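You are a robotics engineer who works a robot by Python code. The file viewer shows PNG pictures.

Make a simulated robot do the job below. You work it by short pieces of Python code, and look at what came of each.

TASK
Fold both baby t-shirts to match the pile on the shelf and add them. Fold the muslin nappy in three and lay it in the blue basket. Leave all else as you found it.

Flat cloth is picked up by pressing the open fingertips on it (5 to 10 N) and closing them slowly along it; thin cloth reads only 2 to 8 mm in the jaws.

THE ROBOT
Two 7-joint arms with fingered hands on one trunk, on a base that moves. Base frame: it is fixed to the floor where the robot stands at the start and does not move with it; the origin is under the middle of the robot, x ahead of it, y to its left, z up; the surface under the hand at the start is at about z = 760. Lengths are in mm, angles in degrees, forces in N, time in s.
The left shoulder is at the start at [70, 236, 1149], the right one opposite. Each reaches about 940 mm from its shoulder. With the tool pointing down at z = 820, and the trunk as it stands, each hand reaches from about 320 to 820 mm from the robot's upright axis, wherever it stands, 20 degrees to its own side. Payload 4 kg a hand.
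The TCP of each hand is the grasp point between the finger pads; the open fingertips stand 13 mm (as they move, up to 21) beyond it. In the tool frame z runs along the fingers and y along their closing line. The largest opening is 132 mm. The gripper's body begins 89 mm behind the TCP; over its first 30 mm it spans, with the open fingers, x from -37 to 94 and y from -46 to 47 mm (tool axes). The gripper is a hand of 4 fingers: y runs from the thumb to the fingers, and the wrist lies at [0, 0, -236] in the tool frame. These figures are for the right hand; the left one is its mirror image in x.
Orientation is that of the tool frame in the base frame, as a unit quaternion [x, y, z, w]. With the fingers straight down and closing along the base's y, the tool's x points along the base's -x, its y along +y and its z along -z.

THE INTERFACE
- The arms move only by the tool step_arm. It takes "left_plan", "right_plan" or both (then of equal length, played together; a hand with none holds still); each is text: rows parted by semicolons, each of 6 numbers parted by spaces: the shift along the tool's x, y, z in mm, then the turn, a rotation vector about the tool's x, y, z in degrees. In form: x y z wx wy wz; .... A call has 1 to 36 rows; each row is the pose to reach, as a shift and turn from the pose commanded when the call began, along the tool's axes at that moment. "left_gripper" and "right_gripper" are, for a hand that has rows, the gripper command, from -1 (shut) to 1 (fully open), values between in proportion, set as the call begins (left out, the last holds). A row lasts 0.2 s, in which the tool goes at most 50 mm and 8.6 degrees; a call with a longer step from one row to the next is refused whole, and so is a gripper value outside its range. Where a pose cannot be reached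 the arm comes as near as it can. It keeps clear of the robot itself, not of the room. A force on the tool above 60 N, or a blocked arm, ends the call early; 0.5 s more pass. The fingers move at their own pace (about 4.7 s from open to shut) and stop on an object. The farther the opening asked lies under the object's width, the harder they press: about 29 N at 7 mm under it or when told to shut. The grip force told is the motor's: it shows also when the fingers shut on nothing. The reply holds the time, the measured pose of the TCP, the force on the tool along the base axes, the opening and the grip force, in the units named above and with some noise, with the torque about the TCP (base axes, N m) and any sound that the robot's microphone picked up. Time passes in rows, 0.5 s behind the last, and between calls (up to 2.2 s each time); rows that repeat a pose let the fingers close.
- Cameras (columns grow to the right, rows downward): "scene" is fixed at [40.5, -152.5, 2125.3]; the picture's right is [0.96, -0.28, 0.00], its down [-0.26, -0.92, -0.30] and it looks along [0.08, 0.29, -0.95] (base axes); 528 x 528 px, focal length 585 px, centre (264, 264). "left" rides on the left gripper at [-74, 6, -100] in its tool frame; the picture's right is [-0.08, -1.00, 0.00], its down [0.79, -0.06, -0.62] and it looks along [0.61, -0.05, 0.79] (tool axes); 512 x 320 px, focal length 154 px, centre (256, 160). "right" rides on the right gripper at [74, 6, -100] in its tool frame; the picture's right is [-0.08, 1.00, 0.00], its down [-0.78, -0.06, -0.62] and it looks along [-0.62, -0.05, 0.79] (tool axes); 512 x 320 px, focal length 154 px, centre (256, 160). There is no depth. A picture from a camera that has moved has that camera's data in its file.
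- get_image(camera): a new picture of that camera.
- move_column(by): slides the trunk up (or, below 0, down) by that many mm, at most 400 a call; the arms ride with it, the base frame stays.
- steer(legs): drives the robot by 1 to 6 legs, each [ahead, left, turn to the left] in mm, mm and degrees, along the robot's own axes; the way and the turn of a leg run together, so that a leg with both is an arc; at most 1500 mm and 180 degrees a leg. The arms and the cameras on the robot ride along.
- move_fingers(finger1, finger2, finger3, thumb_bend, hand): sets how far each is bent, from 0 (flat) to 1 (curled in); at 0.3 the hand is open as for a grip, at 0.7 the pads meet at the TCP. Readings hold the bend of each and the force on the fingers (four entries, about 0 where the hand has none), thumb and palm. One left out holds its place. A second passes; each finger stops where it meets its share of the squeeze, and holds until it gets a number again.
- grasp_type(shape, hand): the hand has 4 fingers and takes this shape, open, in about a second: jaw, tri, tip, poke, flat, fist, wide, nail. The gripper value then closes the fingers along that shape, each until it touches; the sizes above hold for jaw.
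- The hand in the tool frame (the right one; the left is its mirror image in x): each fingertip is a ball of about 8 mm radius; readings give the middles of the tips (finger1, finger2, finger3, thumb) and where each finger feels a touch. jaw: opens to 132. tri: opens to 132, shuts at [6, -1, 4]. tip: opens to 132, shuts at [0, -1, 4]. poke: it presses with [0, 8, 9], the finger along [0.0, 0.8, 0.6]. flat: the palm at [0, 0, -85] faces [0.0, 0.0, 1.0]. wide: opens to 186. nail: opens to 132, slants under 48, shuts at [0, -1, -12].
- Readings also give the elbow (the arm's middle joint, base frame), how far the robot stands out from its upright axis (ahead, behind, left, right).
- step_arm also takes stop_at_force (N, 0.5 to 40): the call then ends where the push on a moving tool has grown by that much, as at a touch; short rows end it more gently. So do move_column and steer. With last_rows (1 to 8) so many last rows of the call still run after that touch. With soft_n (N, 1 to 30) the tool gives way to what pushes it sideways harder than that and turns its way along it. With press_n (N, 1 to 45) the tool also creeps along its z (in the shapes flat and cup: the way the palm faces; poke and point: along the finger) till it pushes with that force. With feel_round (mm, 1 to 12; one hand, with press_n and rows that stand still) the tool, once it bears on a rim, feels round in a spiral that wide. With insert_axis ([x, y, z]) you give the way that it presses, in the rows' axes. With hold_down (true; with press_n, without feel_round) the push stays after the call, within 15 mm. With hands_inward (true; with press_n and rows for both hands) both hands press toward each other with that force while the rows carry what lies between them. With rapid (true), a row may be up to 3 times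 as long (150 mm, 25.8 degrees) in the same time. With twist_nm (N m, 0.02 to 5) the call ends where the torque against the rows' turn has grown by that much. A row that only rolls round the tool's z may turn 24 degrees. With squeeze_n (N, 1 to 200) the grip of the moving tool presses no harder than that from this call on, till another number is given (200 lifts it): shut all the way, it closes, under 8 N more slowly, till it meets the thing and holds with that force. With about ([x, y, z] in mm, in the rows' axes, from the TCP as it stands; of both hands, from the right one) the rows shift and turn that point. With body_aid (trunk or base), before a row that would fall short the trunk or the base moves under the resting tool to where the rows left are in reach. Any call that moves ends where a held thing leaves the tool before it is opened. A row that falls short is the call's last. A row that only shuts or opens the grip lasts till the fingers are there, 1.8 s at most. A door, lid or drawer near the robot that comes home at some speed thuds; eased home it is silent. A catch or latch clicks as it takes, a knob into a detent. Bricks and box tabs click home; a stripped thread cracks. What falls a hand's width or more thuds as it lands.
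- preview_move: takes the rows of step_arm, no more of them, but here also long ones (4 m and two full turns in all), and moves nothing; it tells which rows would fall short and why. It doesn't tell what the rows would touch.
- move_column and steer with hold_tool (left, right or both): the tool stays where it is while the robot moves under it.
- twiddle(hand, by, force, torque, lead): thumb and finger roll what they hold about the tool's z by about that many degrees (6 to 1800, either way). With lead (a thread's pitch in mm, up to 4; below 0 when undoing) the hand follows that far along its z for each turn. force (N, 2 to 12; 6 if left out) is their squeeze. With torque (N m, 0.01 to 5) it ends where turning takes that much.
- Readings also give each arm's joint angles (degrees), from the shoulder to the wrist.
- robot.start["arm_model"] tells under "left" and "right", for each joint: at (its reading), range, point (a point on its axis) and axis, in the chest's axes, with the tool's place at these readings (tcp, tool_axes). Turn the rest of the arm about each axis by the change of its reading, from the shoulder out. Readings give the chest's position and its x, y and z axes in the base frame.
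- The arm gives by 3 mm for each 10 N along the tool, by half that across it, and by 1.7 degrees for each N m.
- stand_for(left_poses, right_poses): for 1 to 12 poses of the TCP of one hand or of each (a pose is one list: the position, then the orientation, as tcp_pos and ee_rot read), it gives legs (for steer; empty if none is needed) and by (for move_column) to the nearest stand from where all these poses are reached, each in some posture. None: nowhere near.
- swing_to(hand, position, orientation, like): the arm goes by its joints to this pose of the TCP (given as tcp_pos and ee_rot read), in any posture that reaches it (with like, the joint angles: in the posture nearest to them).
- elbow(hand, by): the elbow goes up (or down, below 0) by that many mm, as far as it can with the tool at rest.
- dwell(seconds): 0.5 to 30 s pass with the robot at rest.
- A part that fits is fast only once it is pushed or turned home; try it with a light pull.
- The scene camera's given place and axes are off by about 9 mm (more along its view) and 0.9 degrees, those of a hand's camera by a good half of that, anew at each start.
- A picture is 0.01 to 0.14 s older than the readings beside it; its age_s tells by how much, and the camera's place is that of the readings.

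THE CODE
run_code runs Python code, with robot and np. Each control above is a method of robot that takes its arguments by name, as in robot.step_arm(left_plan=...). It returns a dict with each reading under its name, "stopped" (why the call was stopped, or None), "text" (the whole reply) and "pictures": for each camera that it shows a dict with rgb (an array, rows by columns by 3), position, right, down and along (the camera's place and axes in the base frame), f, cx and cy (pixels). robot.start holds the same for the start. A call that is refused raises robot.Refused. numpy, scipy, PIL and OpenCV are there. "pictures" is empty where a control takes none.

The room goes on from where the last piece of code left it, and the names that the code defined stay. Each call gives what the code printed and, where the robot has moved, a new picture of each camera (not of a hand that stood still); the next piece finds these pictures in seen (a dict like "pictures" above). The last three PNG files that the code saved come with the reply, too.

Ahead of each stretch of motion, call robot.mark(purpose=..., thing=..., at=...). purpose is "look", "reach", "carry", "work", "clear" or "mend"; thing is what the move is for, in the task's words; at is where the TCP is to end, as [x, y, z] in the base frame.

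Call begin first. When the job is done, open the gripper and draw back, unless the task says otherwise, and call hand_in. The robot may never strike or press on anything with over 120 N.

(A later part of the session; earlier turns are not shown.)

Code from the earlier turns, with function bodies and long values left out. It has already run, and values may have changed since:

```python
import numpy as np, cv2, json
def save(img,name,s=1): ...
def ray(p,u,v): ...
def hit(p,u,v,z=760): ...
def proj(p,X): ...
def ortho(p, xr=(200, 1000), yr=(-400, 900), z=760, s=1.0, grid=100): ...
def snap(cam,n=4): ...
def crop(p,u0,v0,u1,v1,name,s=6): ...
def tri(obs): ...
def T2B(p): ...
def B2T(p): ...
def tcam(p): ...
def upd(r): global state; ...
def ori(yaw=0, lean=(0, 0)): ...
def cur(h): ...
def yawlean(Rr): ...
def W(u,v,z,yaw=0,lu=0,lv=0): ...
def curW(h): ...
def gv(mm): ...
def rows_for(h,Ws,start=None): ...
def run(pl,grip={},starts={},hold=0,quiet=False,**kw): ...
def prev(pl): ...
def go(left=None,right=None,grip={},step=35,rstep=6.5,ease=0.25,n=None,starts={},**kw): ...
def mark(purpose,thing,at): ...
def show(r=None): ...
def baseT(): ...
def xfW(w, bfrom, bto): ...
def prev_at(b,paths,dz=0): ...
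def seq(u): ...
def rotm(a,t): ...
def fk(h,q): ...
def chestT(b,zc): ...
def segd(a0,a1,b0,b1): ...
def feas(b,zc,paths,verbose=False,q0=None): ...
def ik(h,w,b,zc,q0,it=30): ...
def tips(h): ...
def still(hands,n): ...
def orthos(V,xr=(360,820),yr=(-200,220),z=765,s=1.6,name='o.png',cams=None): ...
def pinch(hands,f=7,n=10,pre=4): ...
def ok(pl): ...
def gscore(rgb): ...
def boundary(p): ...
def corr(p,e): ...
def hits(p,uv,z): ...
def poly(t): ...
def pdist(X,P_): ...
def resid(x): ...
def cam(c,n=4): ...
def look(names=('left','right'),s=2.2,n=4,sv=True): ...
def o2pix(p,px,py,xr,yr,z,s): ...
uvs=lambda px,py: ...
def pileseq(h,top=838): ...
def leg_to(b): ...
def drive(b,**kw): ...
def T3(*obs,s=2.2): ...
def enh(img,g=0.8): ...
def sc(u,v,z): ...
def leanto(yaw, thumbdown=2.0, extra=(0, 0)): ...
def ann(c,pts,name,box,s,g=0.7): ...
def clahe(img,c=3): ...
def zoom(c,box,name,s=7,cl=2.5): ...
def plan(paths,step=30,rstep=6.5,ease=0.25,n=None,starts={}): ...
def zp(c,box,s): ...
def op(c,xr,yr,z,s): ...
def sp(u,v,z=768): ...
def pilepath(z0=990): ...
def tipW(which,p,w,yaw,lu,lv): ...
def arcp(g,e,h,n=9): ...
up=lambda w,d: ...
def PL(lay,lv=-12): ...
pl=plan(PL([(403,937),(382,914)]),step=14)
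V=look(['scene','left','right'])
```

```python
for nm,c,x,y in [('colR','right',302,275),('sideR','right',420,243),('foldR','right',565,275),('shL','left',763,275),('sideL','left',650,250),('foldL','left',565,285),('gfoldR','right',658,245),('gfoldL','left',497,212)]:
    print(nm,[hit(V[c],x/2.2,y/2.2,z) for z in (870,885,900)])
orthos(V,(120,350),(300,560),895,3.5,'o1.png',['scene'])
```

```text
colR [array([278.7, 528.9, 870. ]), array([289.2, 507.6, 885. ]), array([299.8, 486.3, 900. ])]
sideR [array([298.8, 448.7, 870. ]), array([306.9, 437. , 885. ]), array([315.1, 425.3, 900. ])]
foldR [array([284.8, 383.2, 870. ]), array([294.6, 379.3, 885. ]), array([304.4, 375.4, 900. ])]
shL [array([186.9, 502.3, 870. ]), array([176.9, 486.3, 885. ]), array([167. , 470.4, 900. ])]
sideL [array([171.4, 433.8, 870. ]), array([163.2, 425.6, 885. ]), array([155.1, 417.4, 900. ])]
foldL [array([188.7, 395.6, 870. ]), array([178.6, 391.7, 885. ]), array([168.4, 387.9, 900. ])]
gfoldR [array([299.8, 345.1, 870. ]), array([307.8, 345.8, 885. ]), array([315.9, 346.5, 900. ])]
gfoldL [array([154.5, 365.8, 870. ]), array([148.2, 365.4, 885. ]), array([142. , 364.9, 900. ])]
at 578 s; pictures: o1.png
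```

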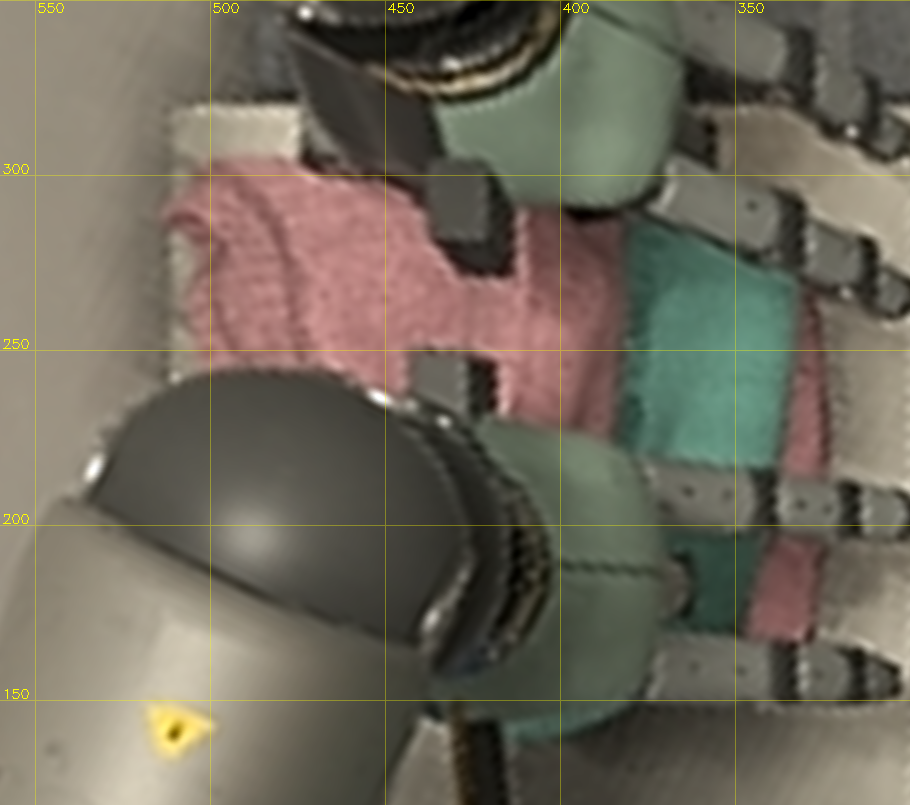

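```python
mark('clear','pink baby t-shirt',(120,340,985))
P_=PL([(370,911),(352,909),(335,912),(326,940)],lv=-10)
P_['left'].append(W(120,345,985,180,-6,-8)); P_['right'].append(W(350,340,985,180,6,-8))
pl=plan(P_,step=16)
pl={h:np.vstack([[curW(h)]*3,p]) for h,p in pl.items()}
if ok(pl): r=run(pl,grip={'left':34,'right':32})
V=look(['left','right'])
orthos(V,(120,350),(300,560),895,3.5,'o1.png',['scene'])
```

```text
t 582.6 stopped None base [70.9, -90.5, 82.5]
  left [120.  344.4 985.  179.8  -6.   -8.3] F [-0.3 -1.  -0.3] w 34.2 gf 0.1 elb [-195.  319. 1357.] j [ 132.   28. -110.  126.  -67.   20.   27.]
  right [350.6 340.  985.  180.3   6.1  -8.1] F [ 0.3 -0.2 -0.2] w 31.7 gf 0.1 elb [ 553.   59. 1310.] j [ 125.   37. -110.  111.  -71.   23.  -34.]
["left joints allow a turn about the tool's z of: [200.0, -140.0]", "right joints allow a turn about the tool's z of: [200.0, -140.0]"]
at 583 s; pictures: scene, right, left, left.png, right.png, o1.png
```

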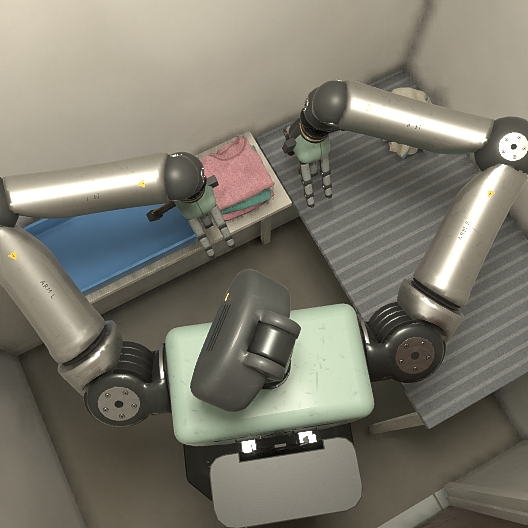

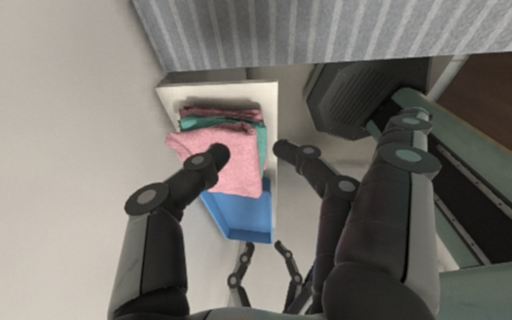

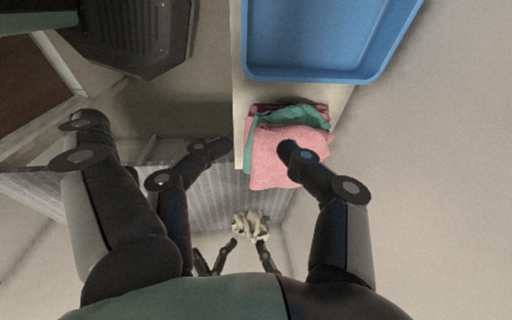

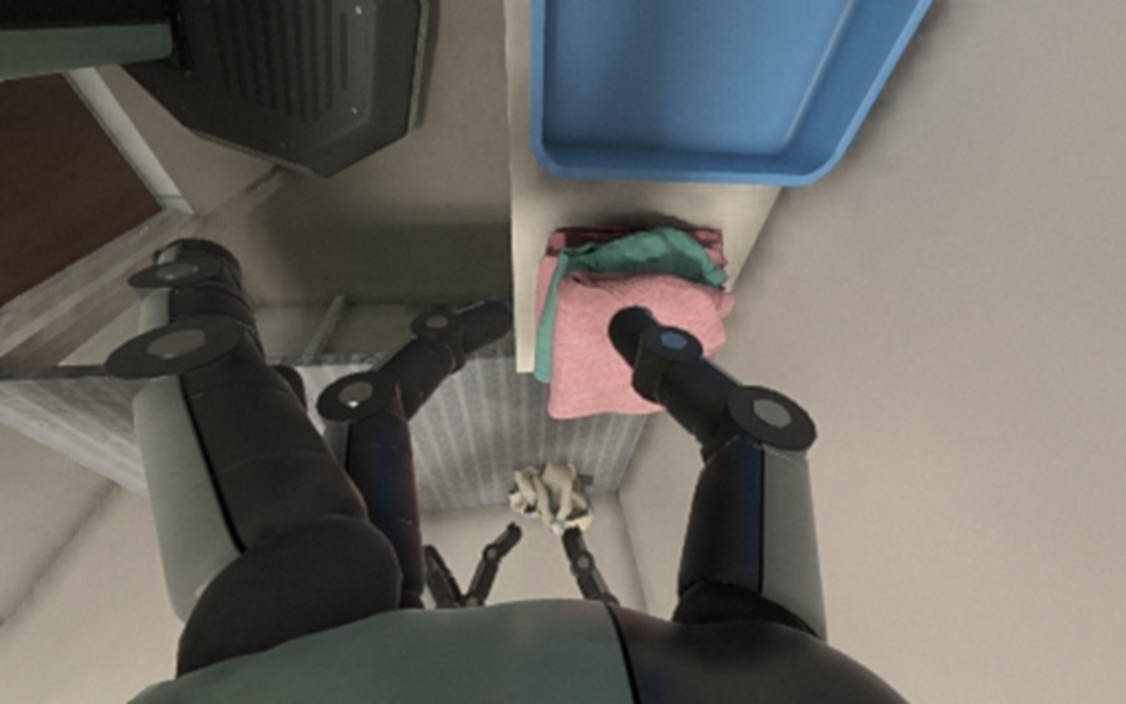

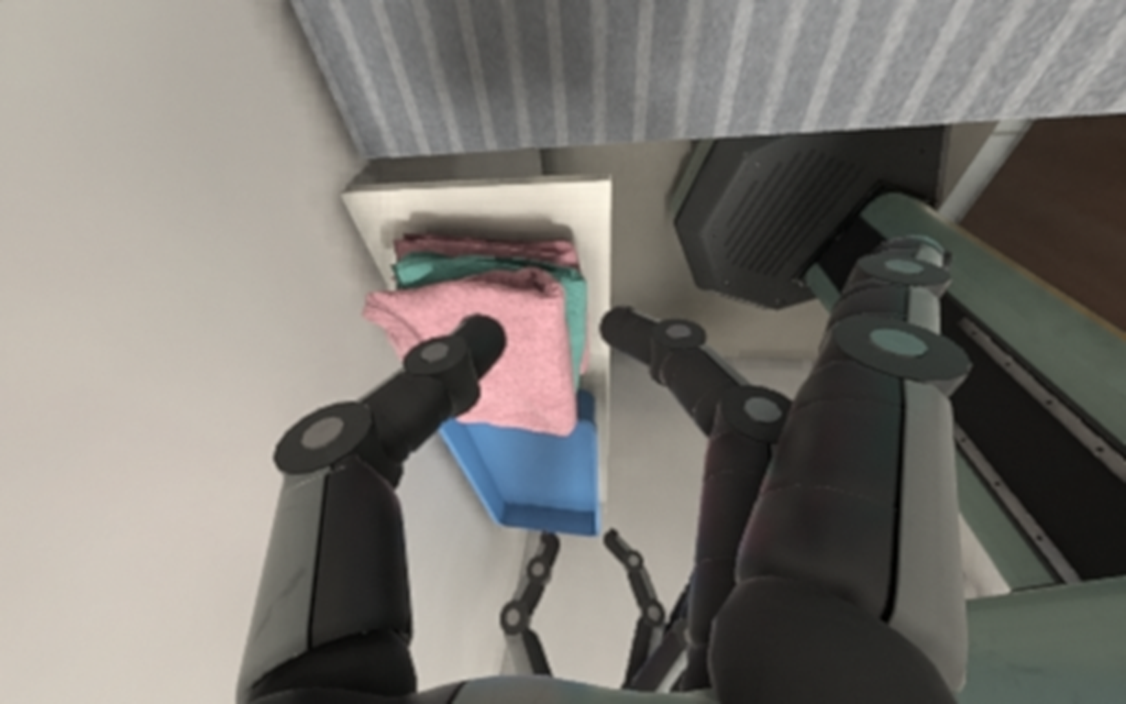

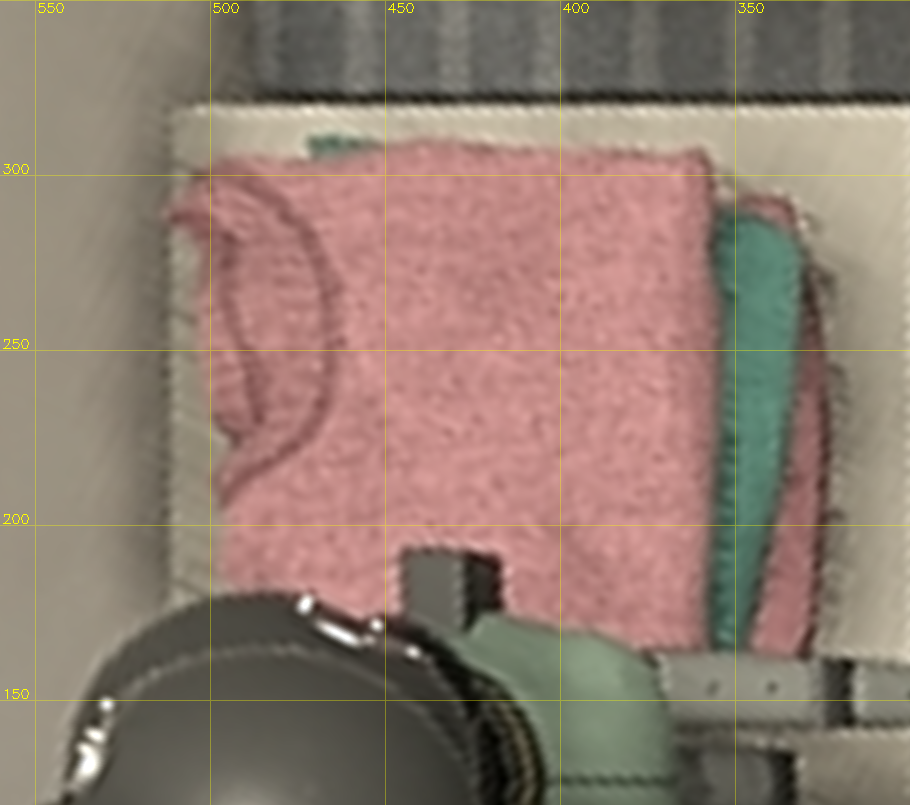

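```python
V=look(sv=False,n=6)
bR=(155,95,285,210); bL=(230,90,345,200); bS=(180,120,300,230)
zoom('right',bR,'a.png',8,1.5);zoom('left',bL,'b.png',8,1.5);zoom('scene',bS,'c.png',8,1.5)
```

```text
at 583 s; pictures: a.png, b.png, c.png
```

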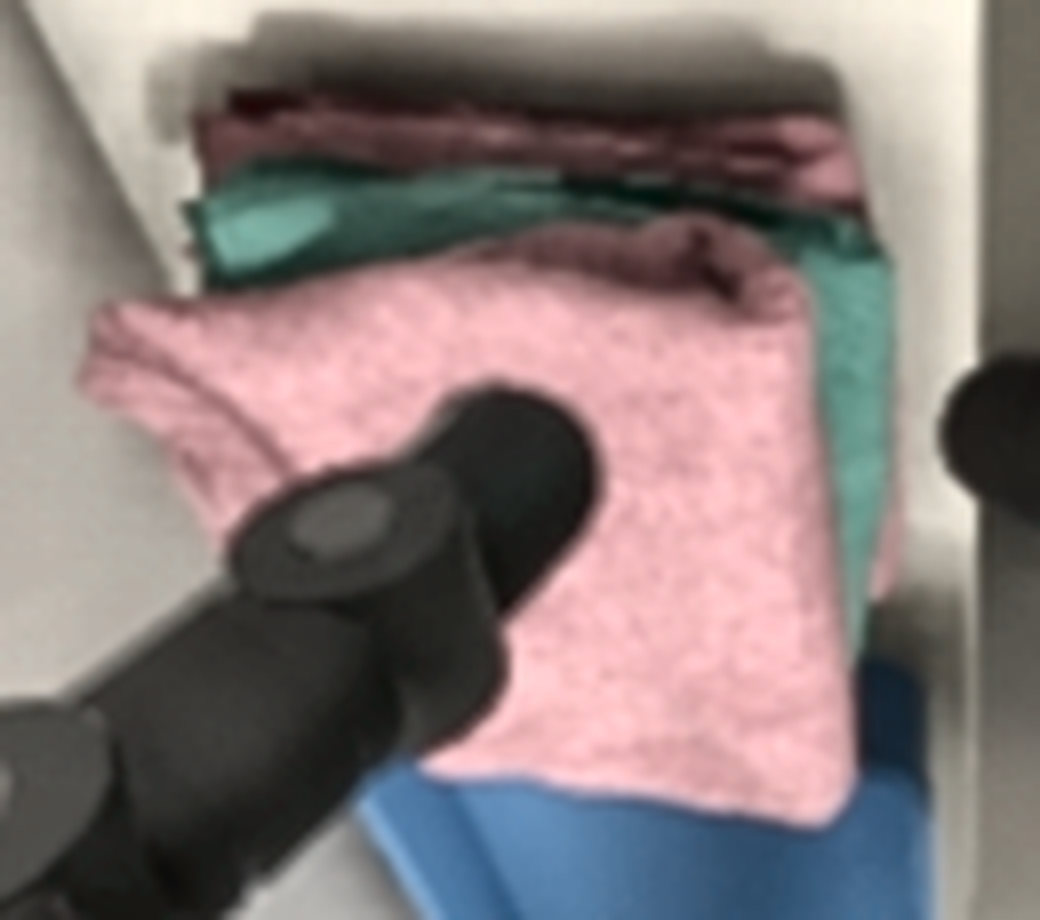

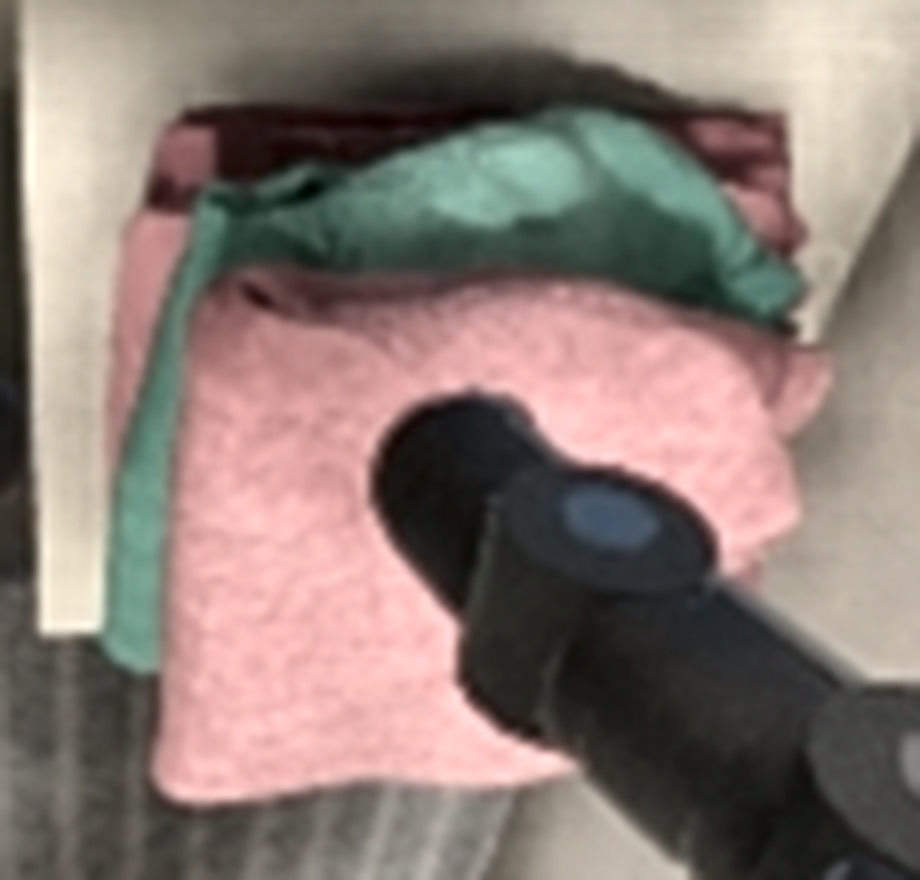

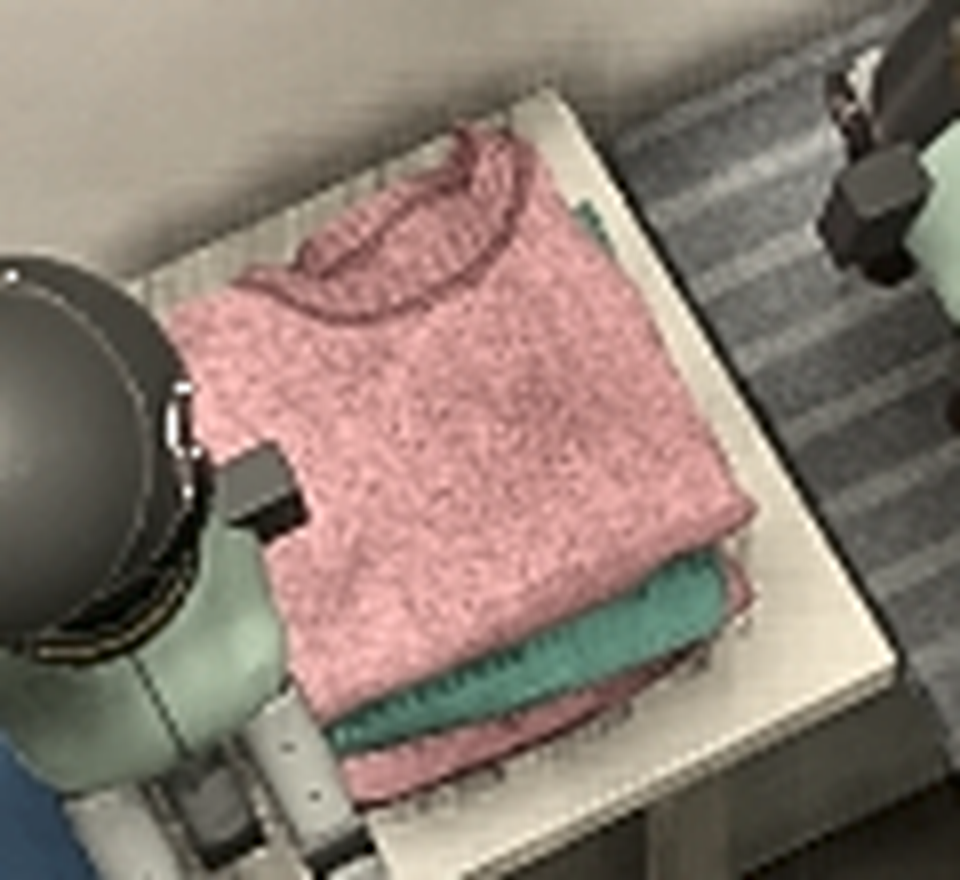

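```python
R_=zp('right',bR,8);L_=zp('left',bL,8);S_=zp('scene',bS,8)
print('fold R top',tri([R_(795,315),L_(165,790),S_(750,510)]))
print('collar R',tri([R_(80,378),S_(460,128)]))
print('fold L',tri([R_(840,815),L_(205,300)]))
print('shoulder L',tri([L_(800,515),S_(168,318)]))
zoom('scene',(365,70,465,175),'c.png',10,2)
zoom('left',(220,200,285,250),'b.png',14,2)
```

```text
fold R top (array([303.6, 358.3, 894.6]), [2.8, 1.6, 2.1])
collar R (array([286.3, 507.2, 896.2]), [3.2, 3.2])
fold L (array([151.2, 357. , 902. ]), [0.4, 0.4])
shoulder L (array([180.8, 472. , 927.3]), [6.0, 6.0])
at 583 s; pictures: c.png, b.png
```

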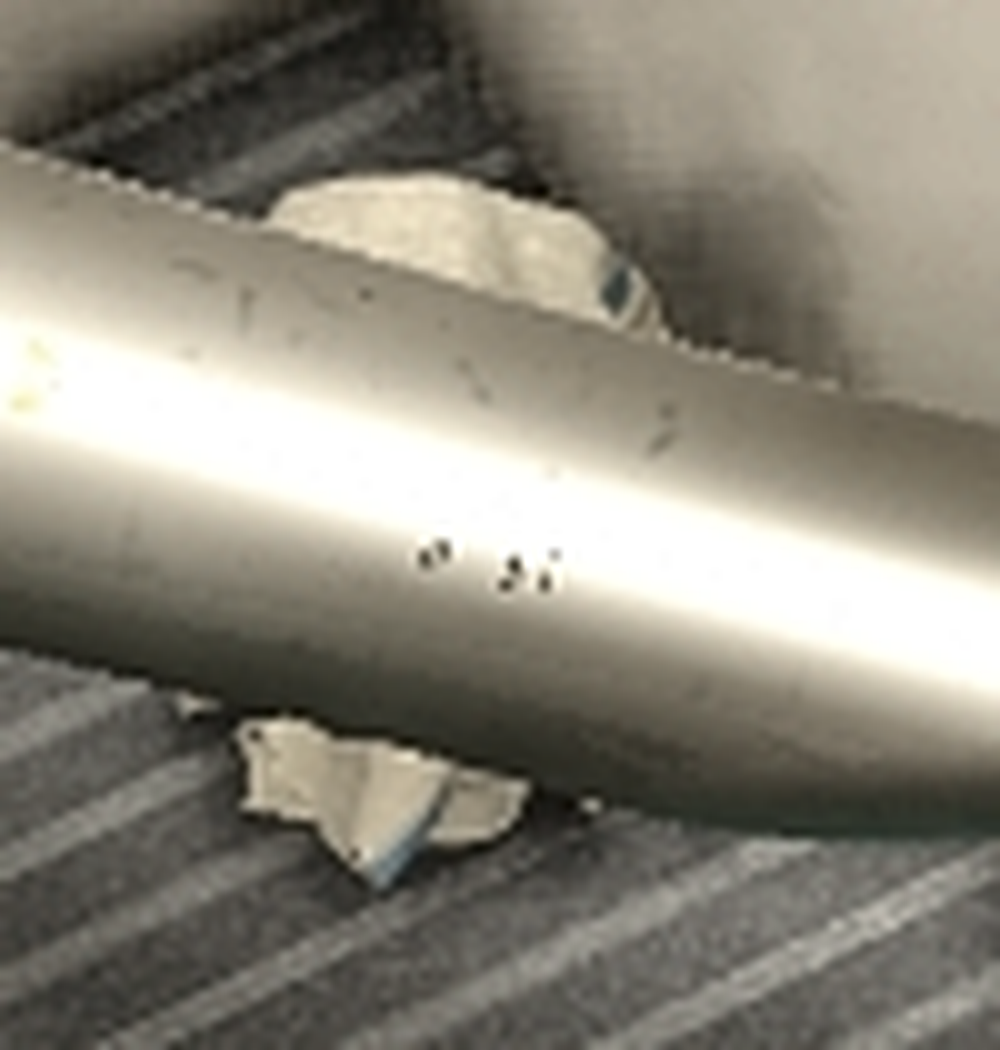

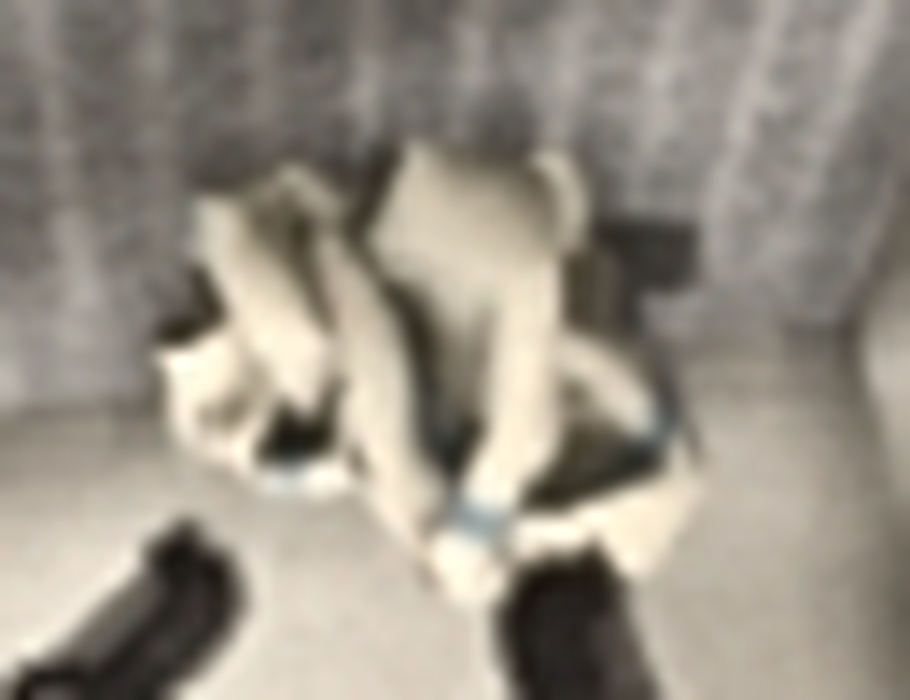

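```python
p0=robot.start['pictures']['scene']
im=np.ascontiguousarray(p0['rgb'][75:170,368:458]); save(clahe(im,2),'c.png',11)
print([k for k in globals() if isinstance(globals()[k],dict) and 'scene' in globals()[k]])
```

```text
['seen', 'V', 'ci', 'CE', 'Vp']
at 583 s; pictures: c.png
```

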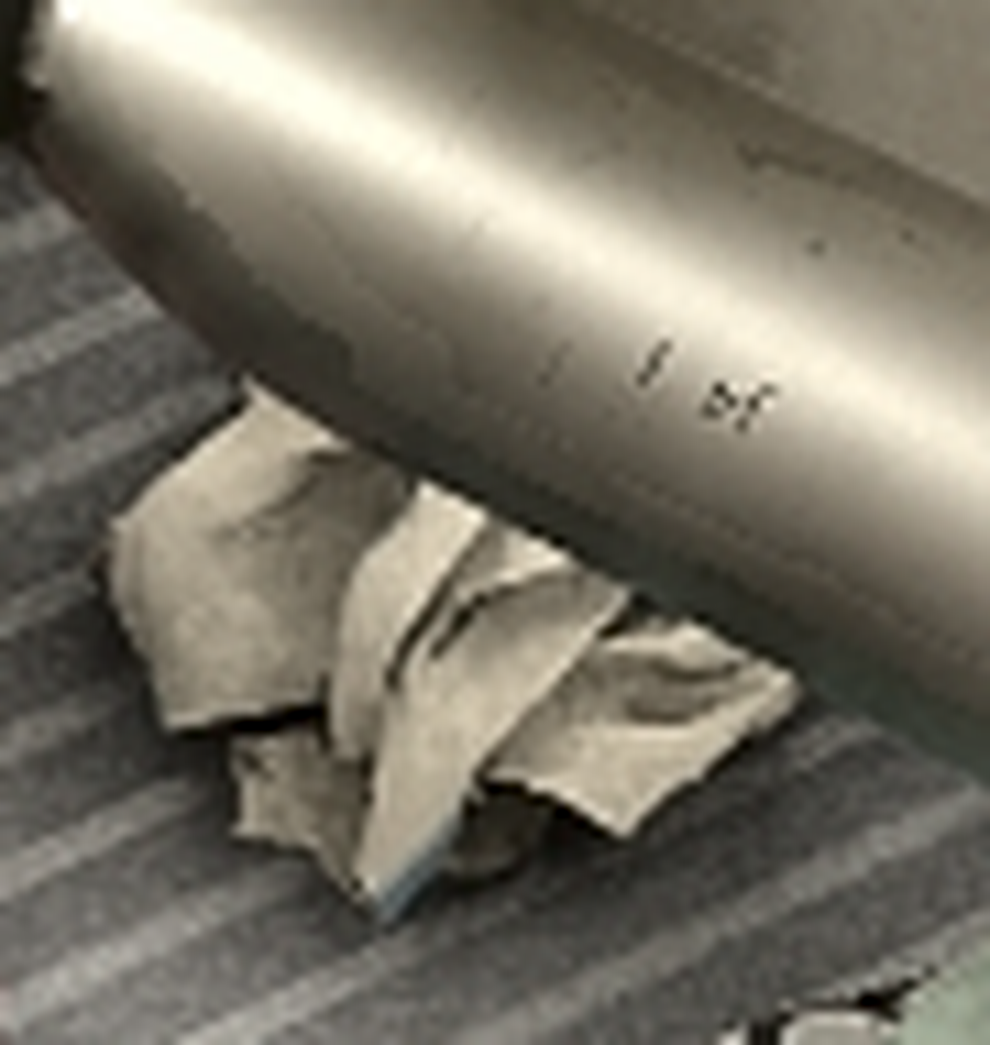

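```python
h1=W(655,232,925,118,0,-4)
pR=[W(480,290,985,155,3,-6),h1]
print(feas(baseT(),1148.5,{'right':pR},verbose=True))
mark('reach','muslin nappy',h1[:3])
pl=plan({'right':pR},step=35)
if ok(pl): r=run(pl)
V=look(['right'],n=6)
zoom('scene',(368,75,458,170),'c.png',11,2)
```

```text
0 right [ 138.   46. -131.  109.  -70.   28.  -26.] err 0.0 0.0 marg 14.0 j 5 elb [ 578.  -21. 1328.] wr [ 492.  265. 1220.]
1 right [ 134.   61. -137.   94.  -77.   19.  -20.] err 0.0 0.0 marg 7.0 j 5 elb [ 622.  -74. 1263.] wr [ 655.  216. 1161.]
(np.float64(0.0), 7, 999)
t 586.5 stopped None base [70.9, -90.5, 82.5]
  left [121.  344.1 985.2 179.9  -5.9  -8.5] F [-0.1 -0.7 -0.4] w 34.2 gf 0.2 elb [-195.  319. 1357.] j [ 132.   28. -110.  126.  -67.   20.   27.]
  right [654.3 230.2 925.8 117.6   0.1  -4. ] F [ 0.3 -0.1  0.2] w 31.7 gf 0.1 elb [ 627.  -79. 1255.] j [ 133.   63. -134.   96.  -80.   17.  -19.]
["right joints allow a turn about the tool's z of: [190.0, -150.0]"]
at 586 s; pictures: scene, right, right.png, c.png
```

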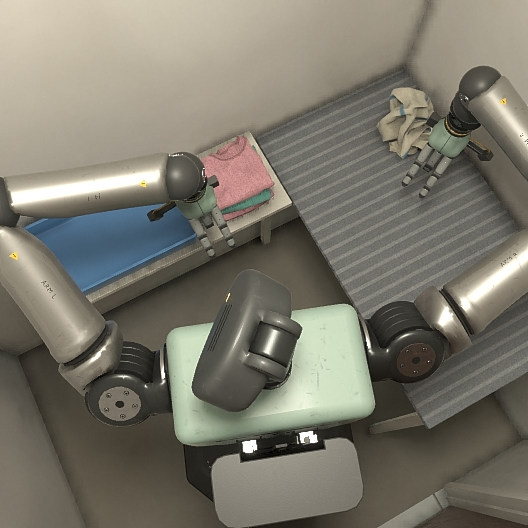

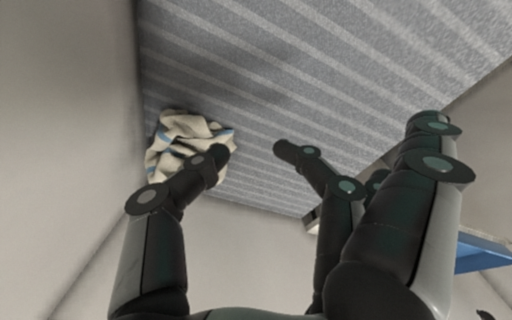

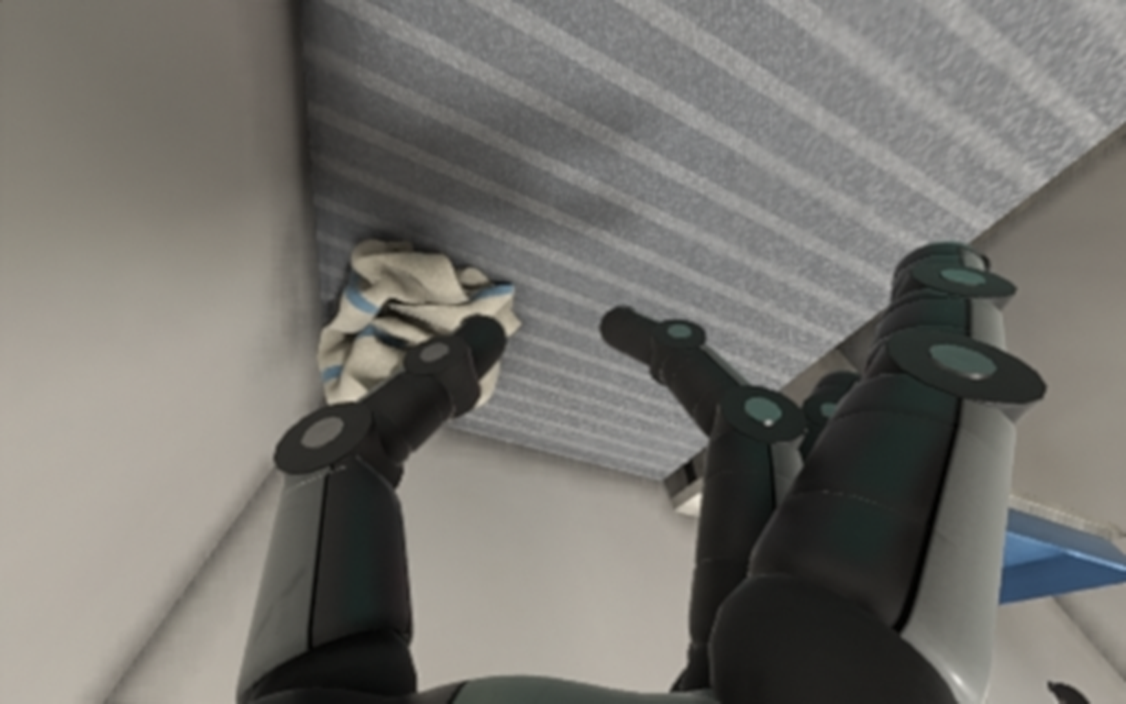

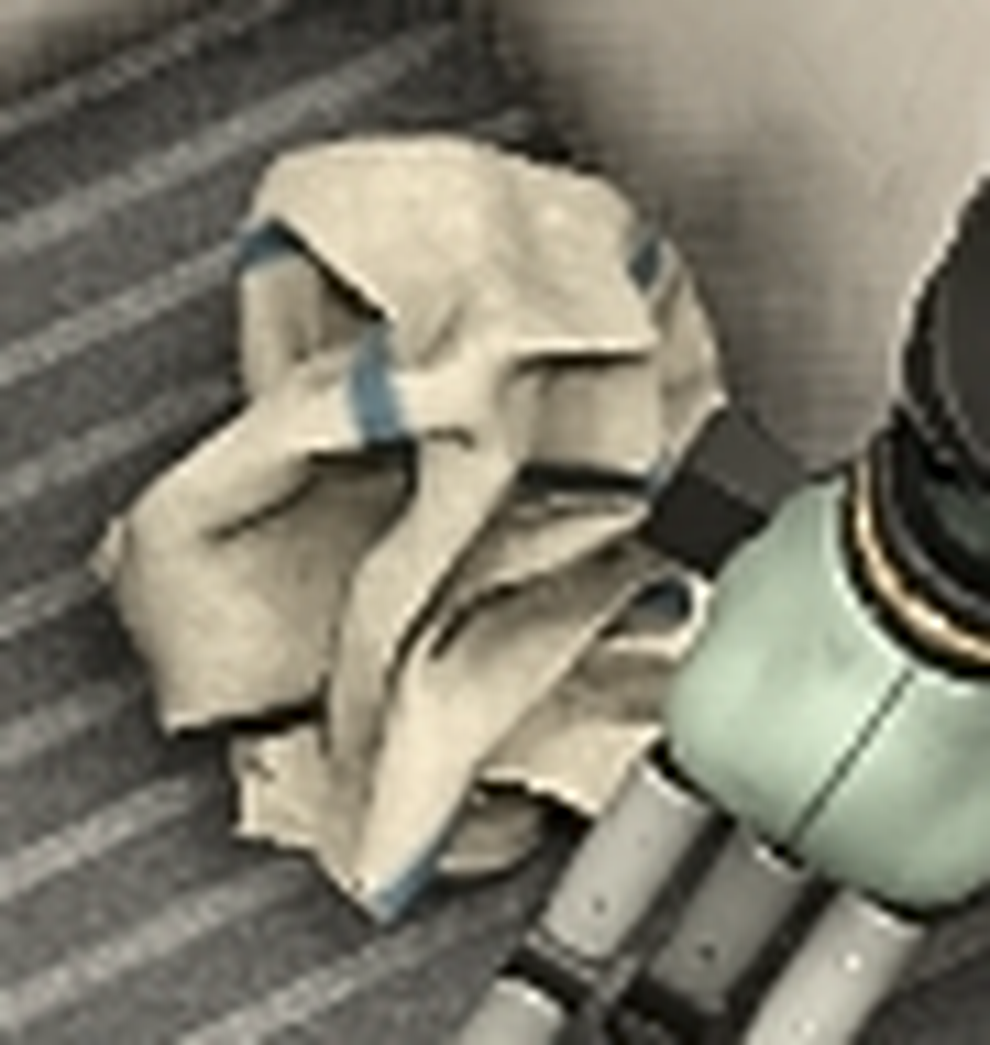

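```python
bR=(138,100,245,195); bS=(368,75,458,170)
V=look(sv=False,n=10)
zoom('right',bR,'a.png',10,2)
R_=zp('right',bR,10);S_=zp('scene',bS,11)
for nm,x,y in [('a',385,912),('b',240,830),('c',170,725),('d',95,560),('e',625,835),('f',800,685),('g',250,260),('h',430,135)]:
    print(nm,hit(V['scene'],*S_(x,y)[1:],775))
```

```text
a [664.1 317.9 775. ]
b [645.5 352.4 775. ]
c [645.6 384.  775. ]
d [653.2 430.6 775. ]
e [725.  308.5 775. ]
f [783.6 322.7 775. ]
g [730.1 484.  775. ]
h [787.9 493.4 775. ]
at 586 s; pictures: a.png
```

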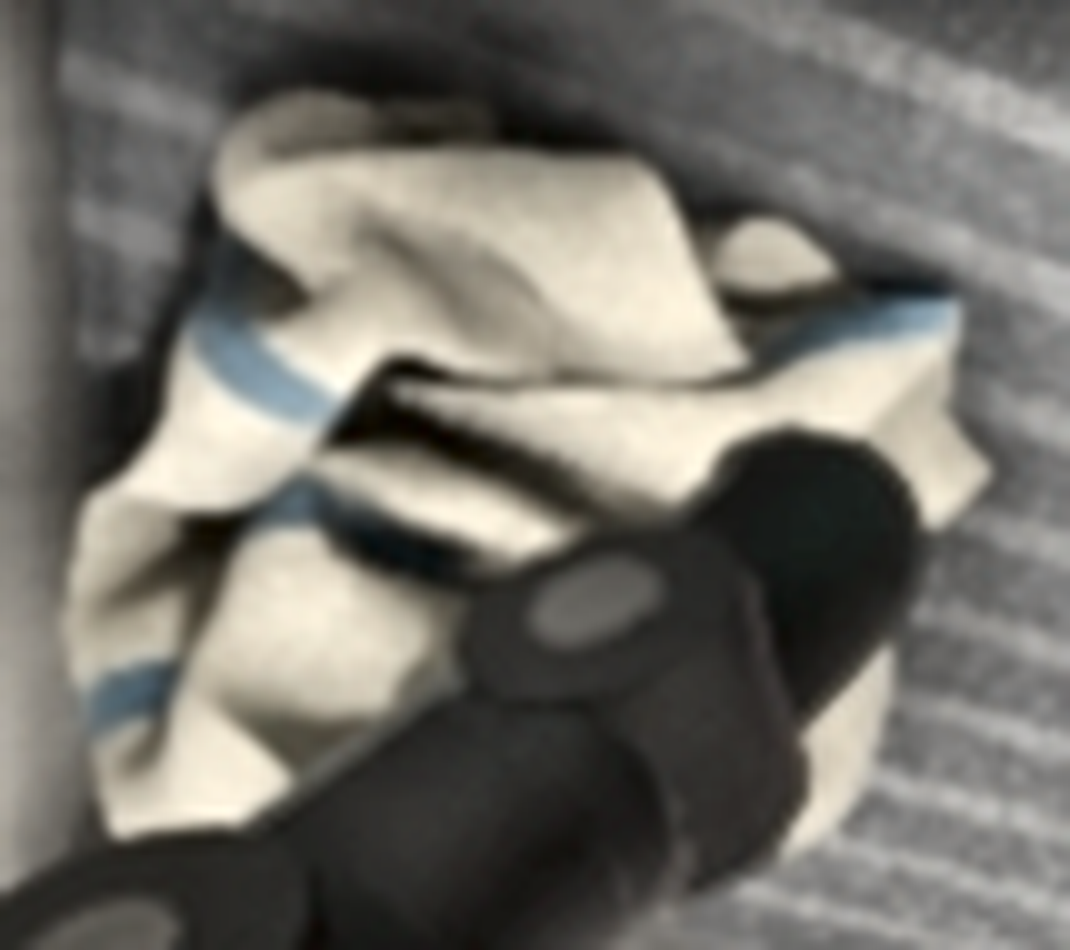

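```python
print('a',tri([R_(958,300),S_(385,912)]))
print('b',tri([R_(990,470),S_(240,830)]))
print('ab',tri([R_(945,400),S_(318,855)]))
print('e',tri([R_(650,165),S_(625,835)]))
print('f',tri([R_(225,170),S_(800,685)]))
print('e2',tri([R_(748,365),S_(480,778)]))
print('ridge',tri([R_(395,385),S_(628,595)]))
print('top',tri([R_(115,830),S_(600,180)]))
print('roll',tri([R_(770,220),S_(520,865)]))
orthos(V,(600,840),(260,540),785,3.5,'o1.png',['scene'])
```

```text
a (array([664. , 317. , 773.1]), [1.7, 1.7])
b (array([646. , 352.4, 772. ]), [1.3, 1.3])
ab (array([659.1, 338.5, 772.4]), [0.6, 0.6])
e (array([718.1, 303.7, 786.4]), [1.1, 1.1])
f (array([767.5, 312. , 809.5]), [3.4, 3.4])
e2 (array([694.4, 331.3, 791.2]), [0.3, 0.3])
ridge (array([748.1, 353.7, 798.8]), [0.6, 0.6])
top (array([771.9, 428.6, 849.7]), [0.8, 0.8])
roll (array([698.7, 313.1, 774.2]), [0.7, 0.7])
at 586 s; pictures: o1.png
```

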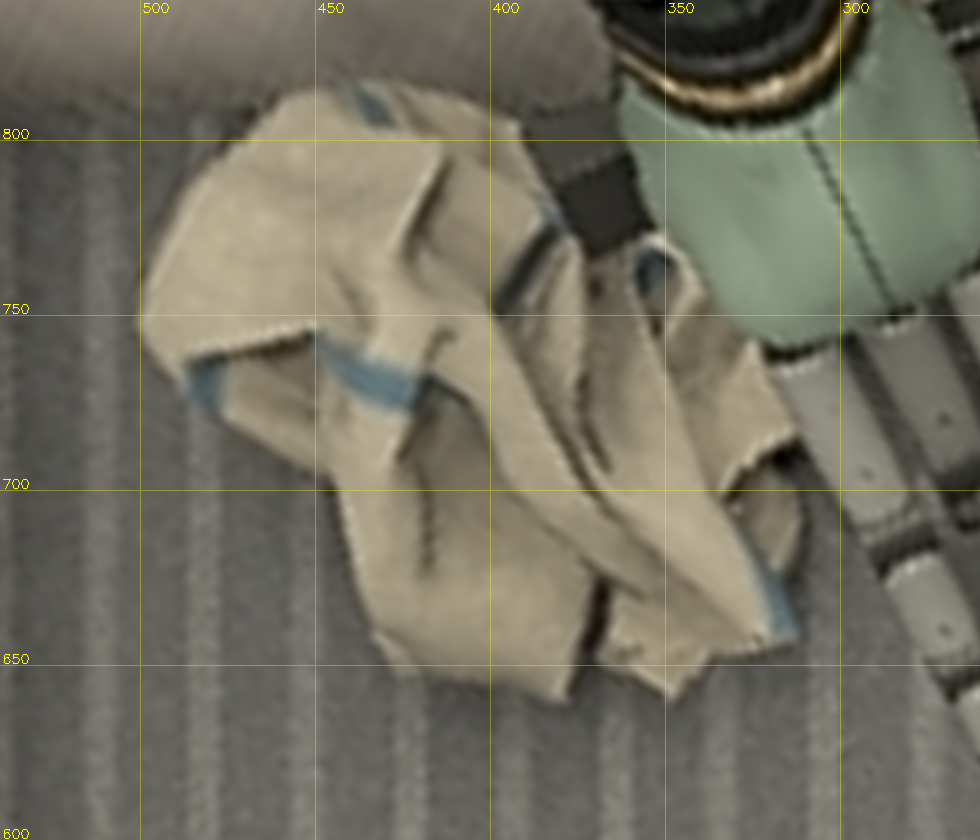

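```python
h2=W(655,335,845,165,-4,-6); g=W(674,335,778,175,-3,-4)
print(feas(baseT(),1148.5,{'right':[curW('right'),h2,g]},verbose=True))
pl=plan({'right':[W(650,290,890,145,-3,-5),h2]},step=30)
mark('reach','muslin nappy',g[:3])
if ok(pl): r=run(pl)
V=look(['right'],n=6)
```

```text
0 right [ 134.   61. -137.   95.  -77.   19.  -19.] err 0.0 0.0 marg 7.0 j 5 elb [ 622.  -76. 1264.] wr [ 655.  214. 1162.]
1 right [ 112.   48. -127.   79.  -67.   13.  -64.] err 0.0 0.0 marg 17.0 j 5 elb [ 603.   26. 1224.] wr [ 638.  310. 1080.]
2 right [ 101.   46. -124.   69.  -64.   13.  -80.] err 0.0 0.0 marg 20.0 j 5 elb [ 600.   48. 1180.] wr [ 662.  319. 1013.]
(np.float64(0.0), 7, 999)
t 589.0 stopped None base [70.9, -90.5, 82.5]
  left [121.1 344.  985.3 179.9  -5.9  -8.5] F [ 0.2 -0.6 -0.4] w 34.2 gf 0.0 elb [-194.  319. 1357.] j [ 132.   28. -110.  126.  -67.   20.   27.]
  right [654.6 336.1 844.4 165.3  -3.9  -5.9] F [0.2 0.2 0.2] w 31.7 gf 0.1 elb [ 607.   24. 1226.] j [ 112.   49. -127.   81.  -67.   12.  -64.]
["right joints allow a turn about the tool's z of: [240.0, -110.0]"]
at 589 s; pictures: scene, right, right.png
```

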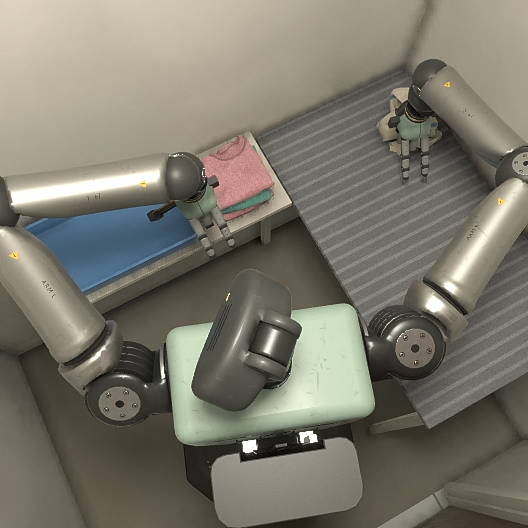

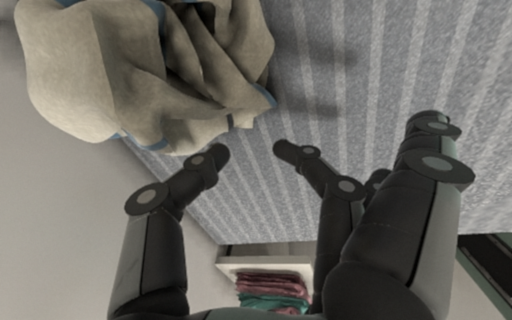

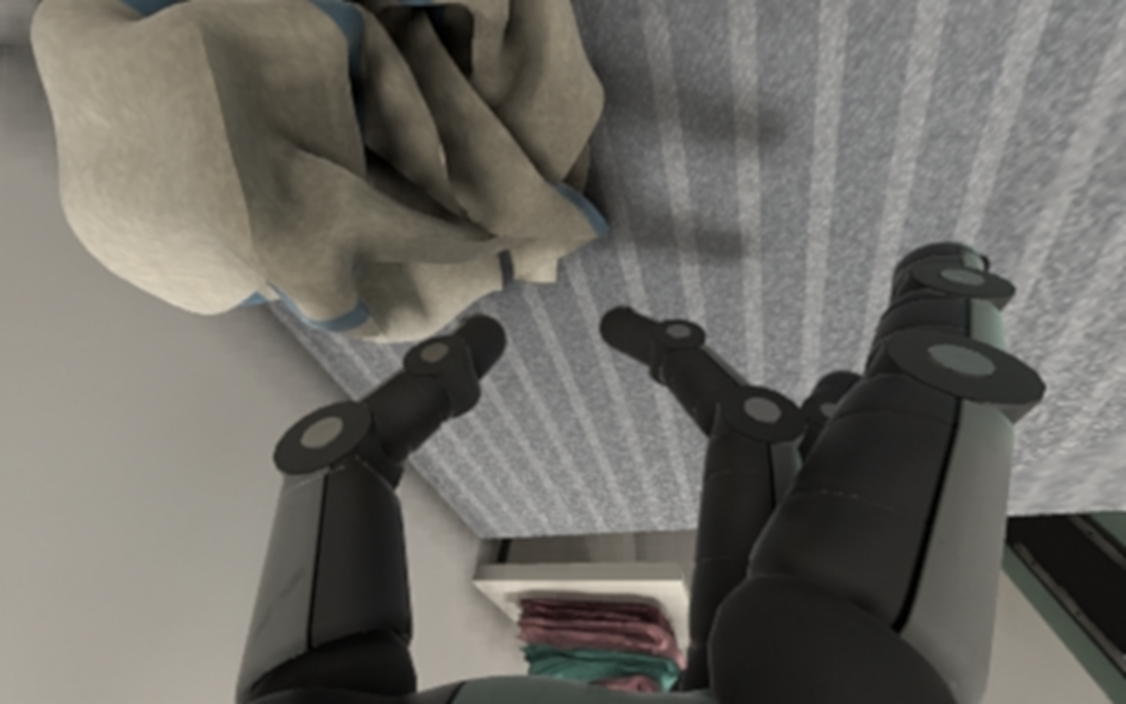

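```python
V=look(sv=False,n=10)
bR=(150,0,300,160); zoom('right',bR,'a.png',7,3)
orthos(V,(620,780),(280,440),775,6,'o2.png',['right'])
```

```text
at 589 s; pictures: a.png, o2.png
```

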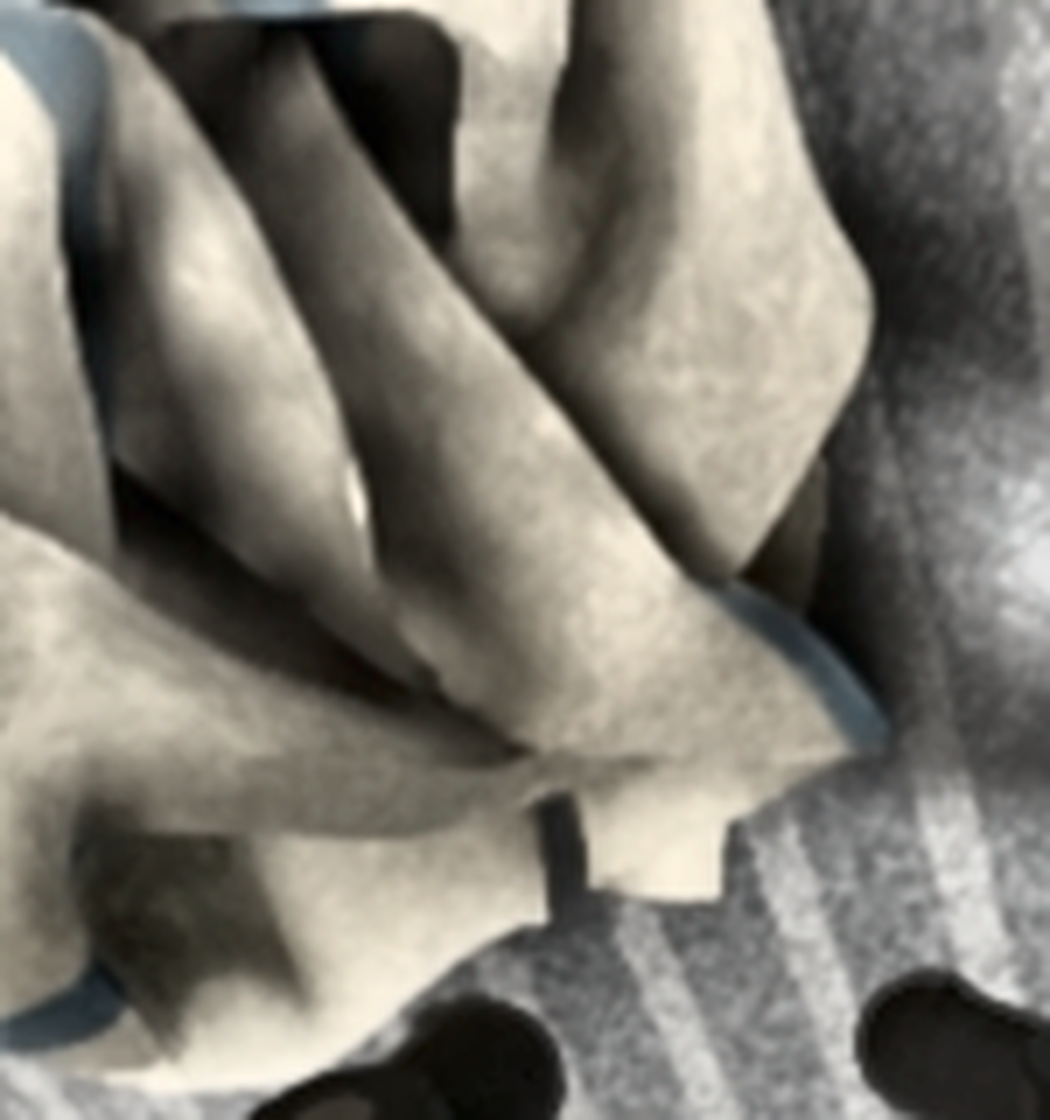

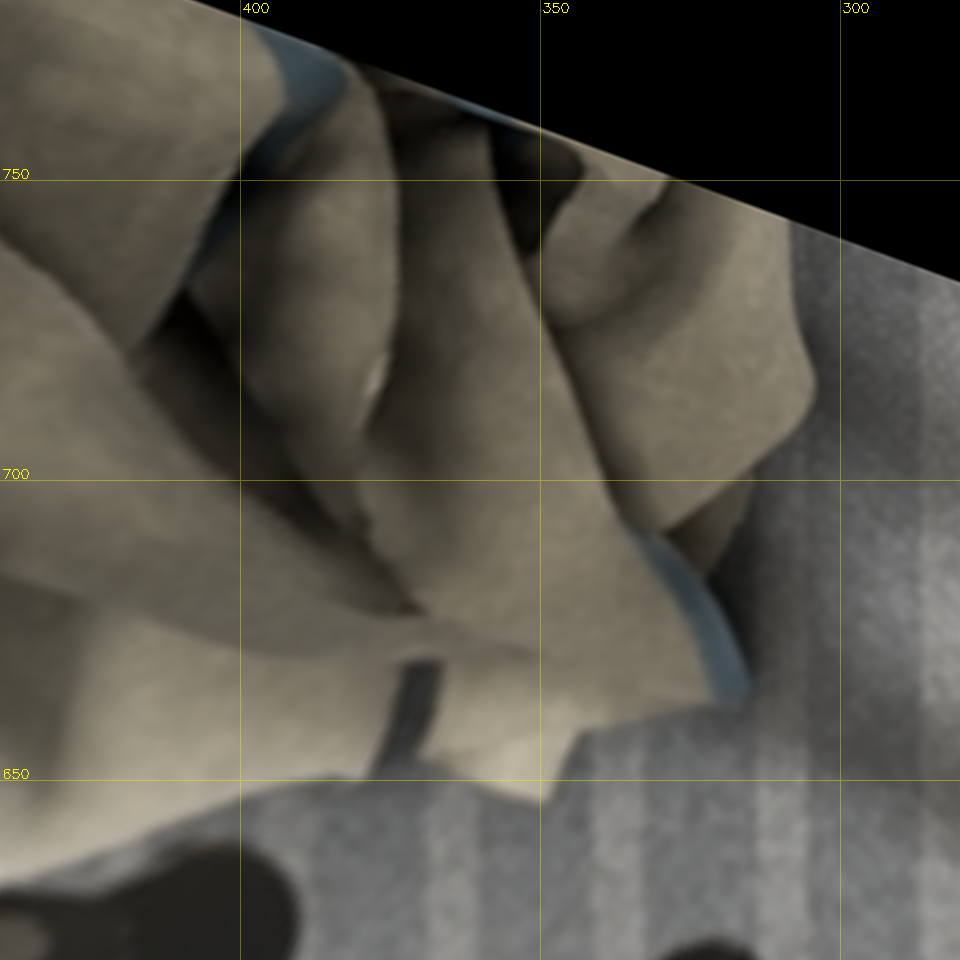

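```python
R_=zp('right',bR,7);S_=zp('scene',(368,75,458,170),11)
print('c',tri([R_(548,920),S_(170,725)]))
print('c2',tri([R_(540,810),S_(325,705)]))
print('b',tri([R_(722,900),S_(240,830)]))
print('b2',tri([R_(588,888),S_(235,745)]))
print('d',tri([R_(300,1080),S_(125,520)]))
print('a',tri([R_(888,742),S_(385,912)]))
g=W(660,399,778,172,-5,-6)
print(feas(baseT(),1148.5,{'right':[curW('right'),g]},verbose=True))
```

```text
c (array([647.9, 384.3, 769. ]), [2.0, 2.0])
c2 (array([673.1, 365.1, 790.8]), [0.1, 0.1])
b (array([645.3, 350.4, 775.1]), [1.8, 1.8])
b2 (array([654.8, 369.9, 777.8]), [1.1, 1.1])
d (array([648.1, 419.7, 806.8]), [2.9, 2.9])
a (array([663.4, 316.4, 777. ]), [0.9, 0.9])
0 right [ 111.   48. -127.   78.  -67.   13.  -65.] err 0.0 0.0 marg 17.0 j 5 elb [ 602.   28. 1224.] wr [ 639.  312. 1079.]
1 right [  97.   36. -123.   57.  -63.   15.  -76.] err 0.0 0.0 marg 21.0 j 5 elb [ 566.  100. 1170.] wr [ 639.  374. 1012.]
(np.float64(0.0), 17, 999)
at 589 s; pictures: none, as the robot has not moved
```

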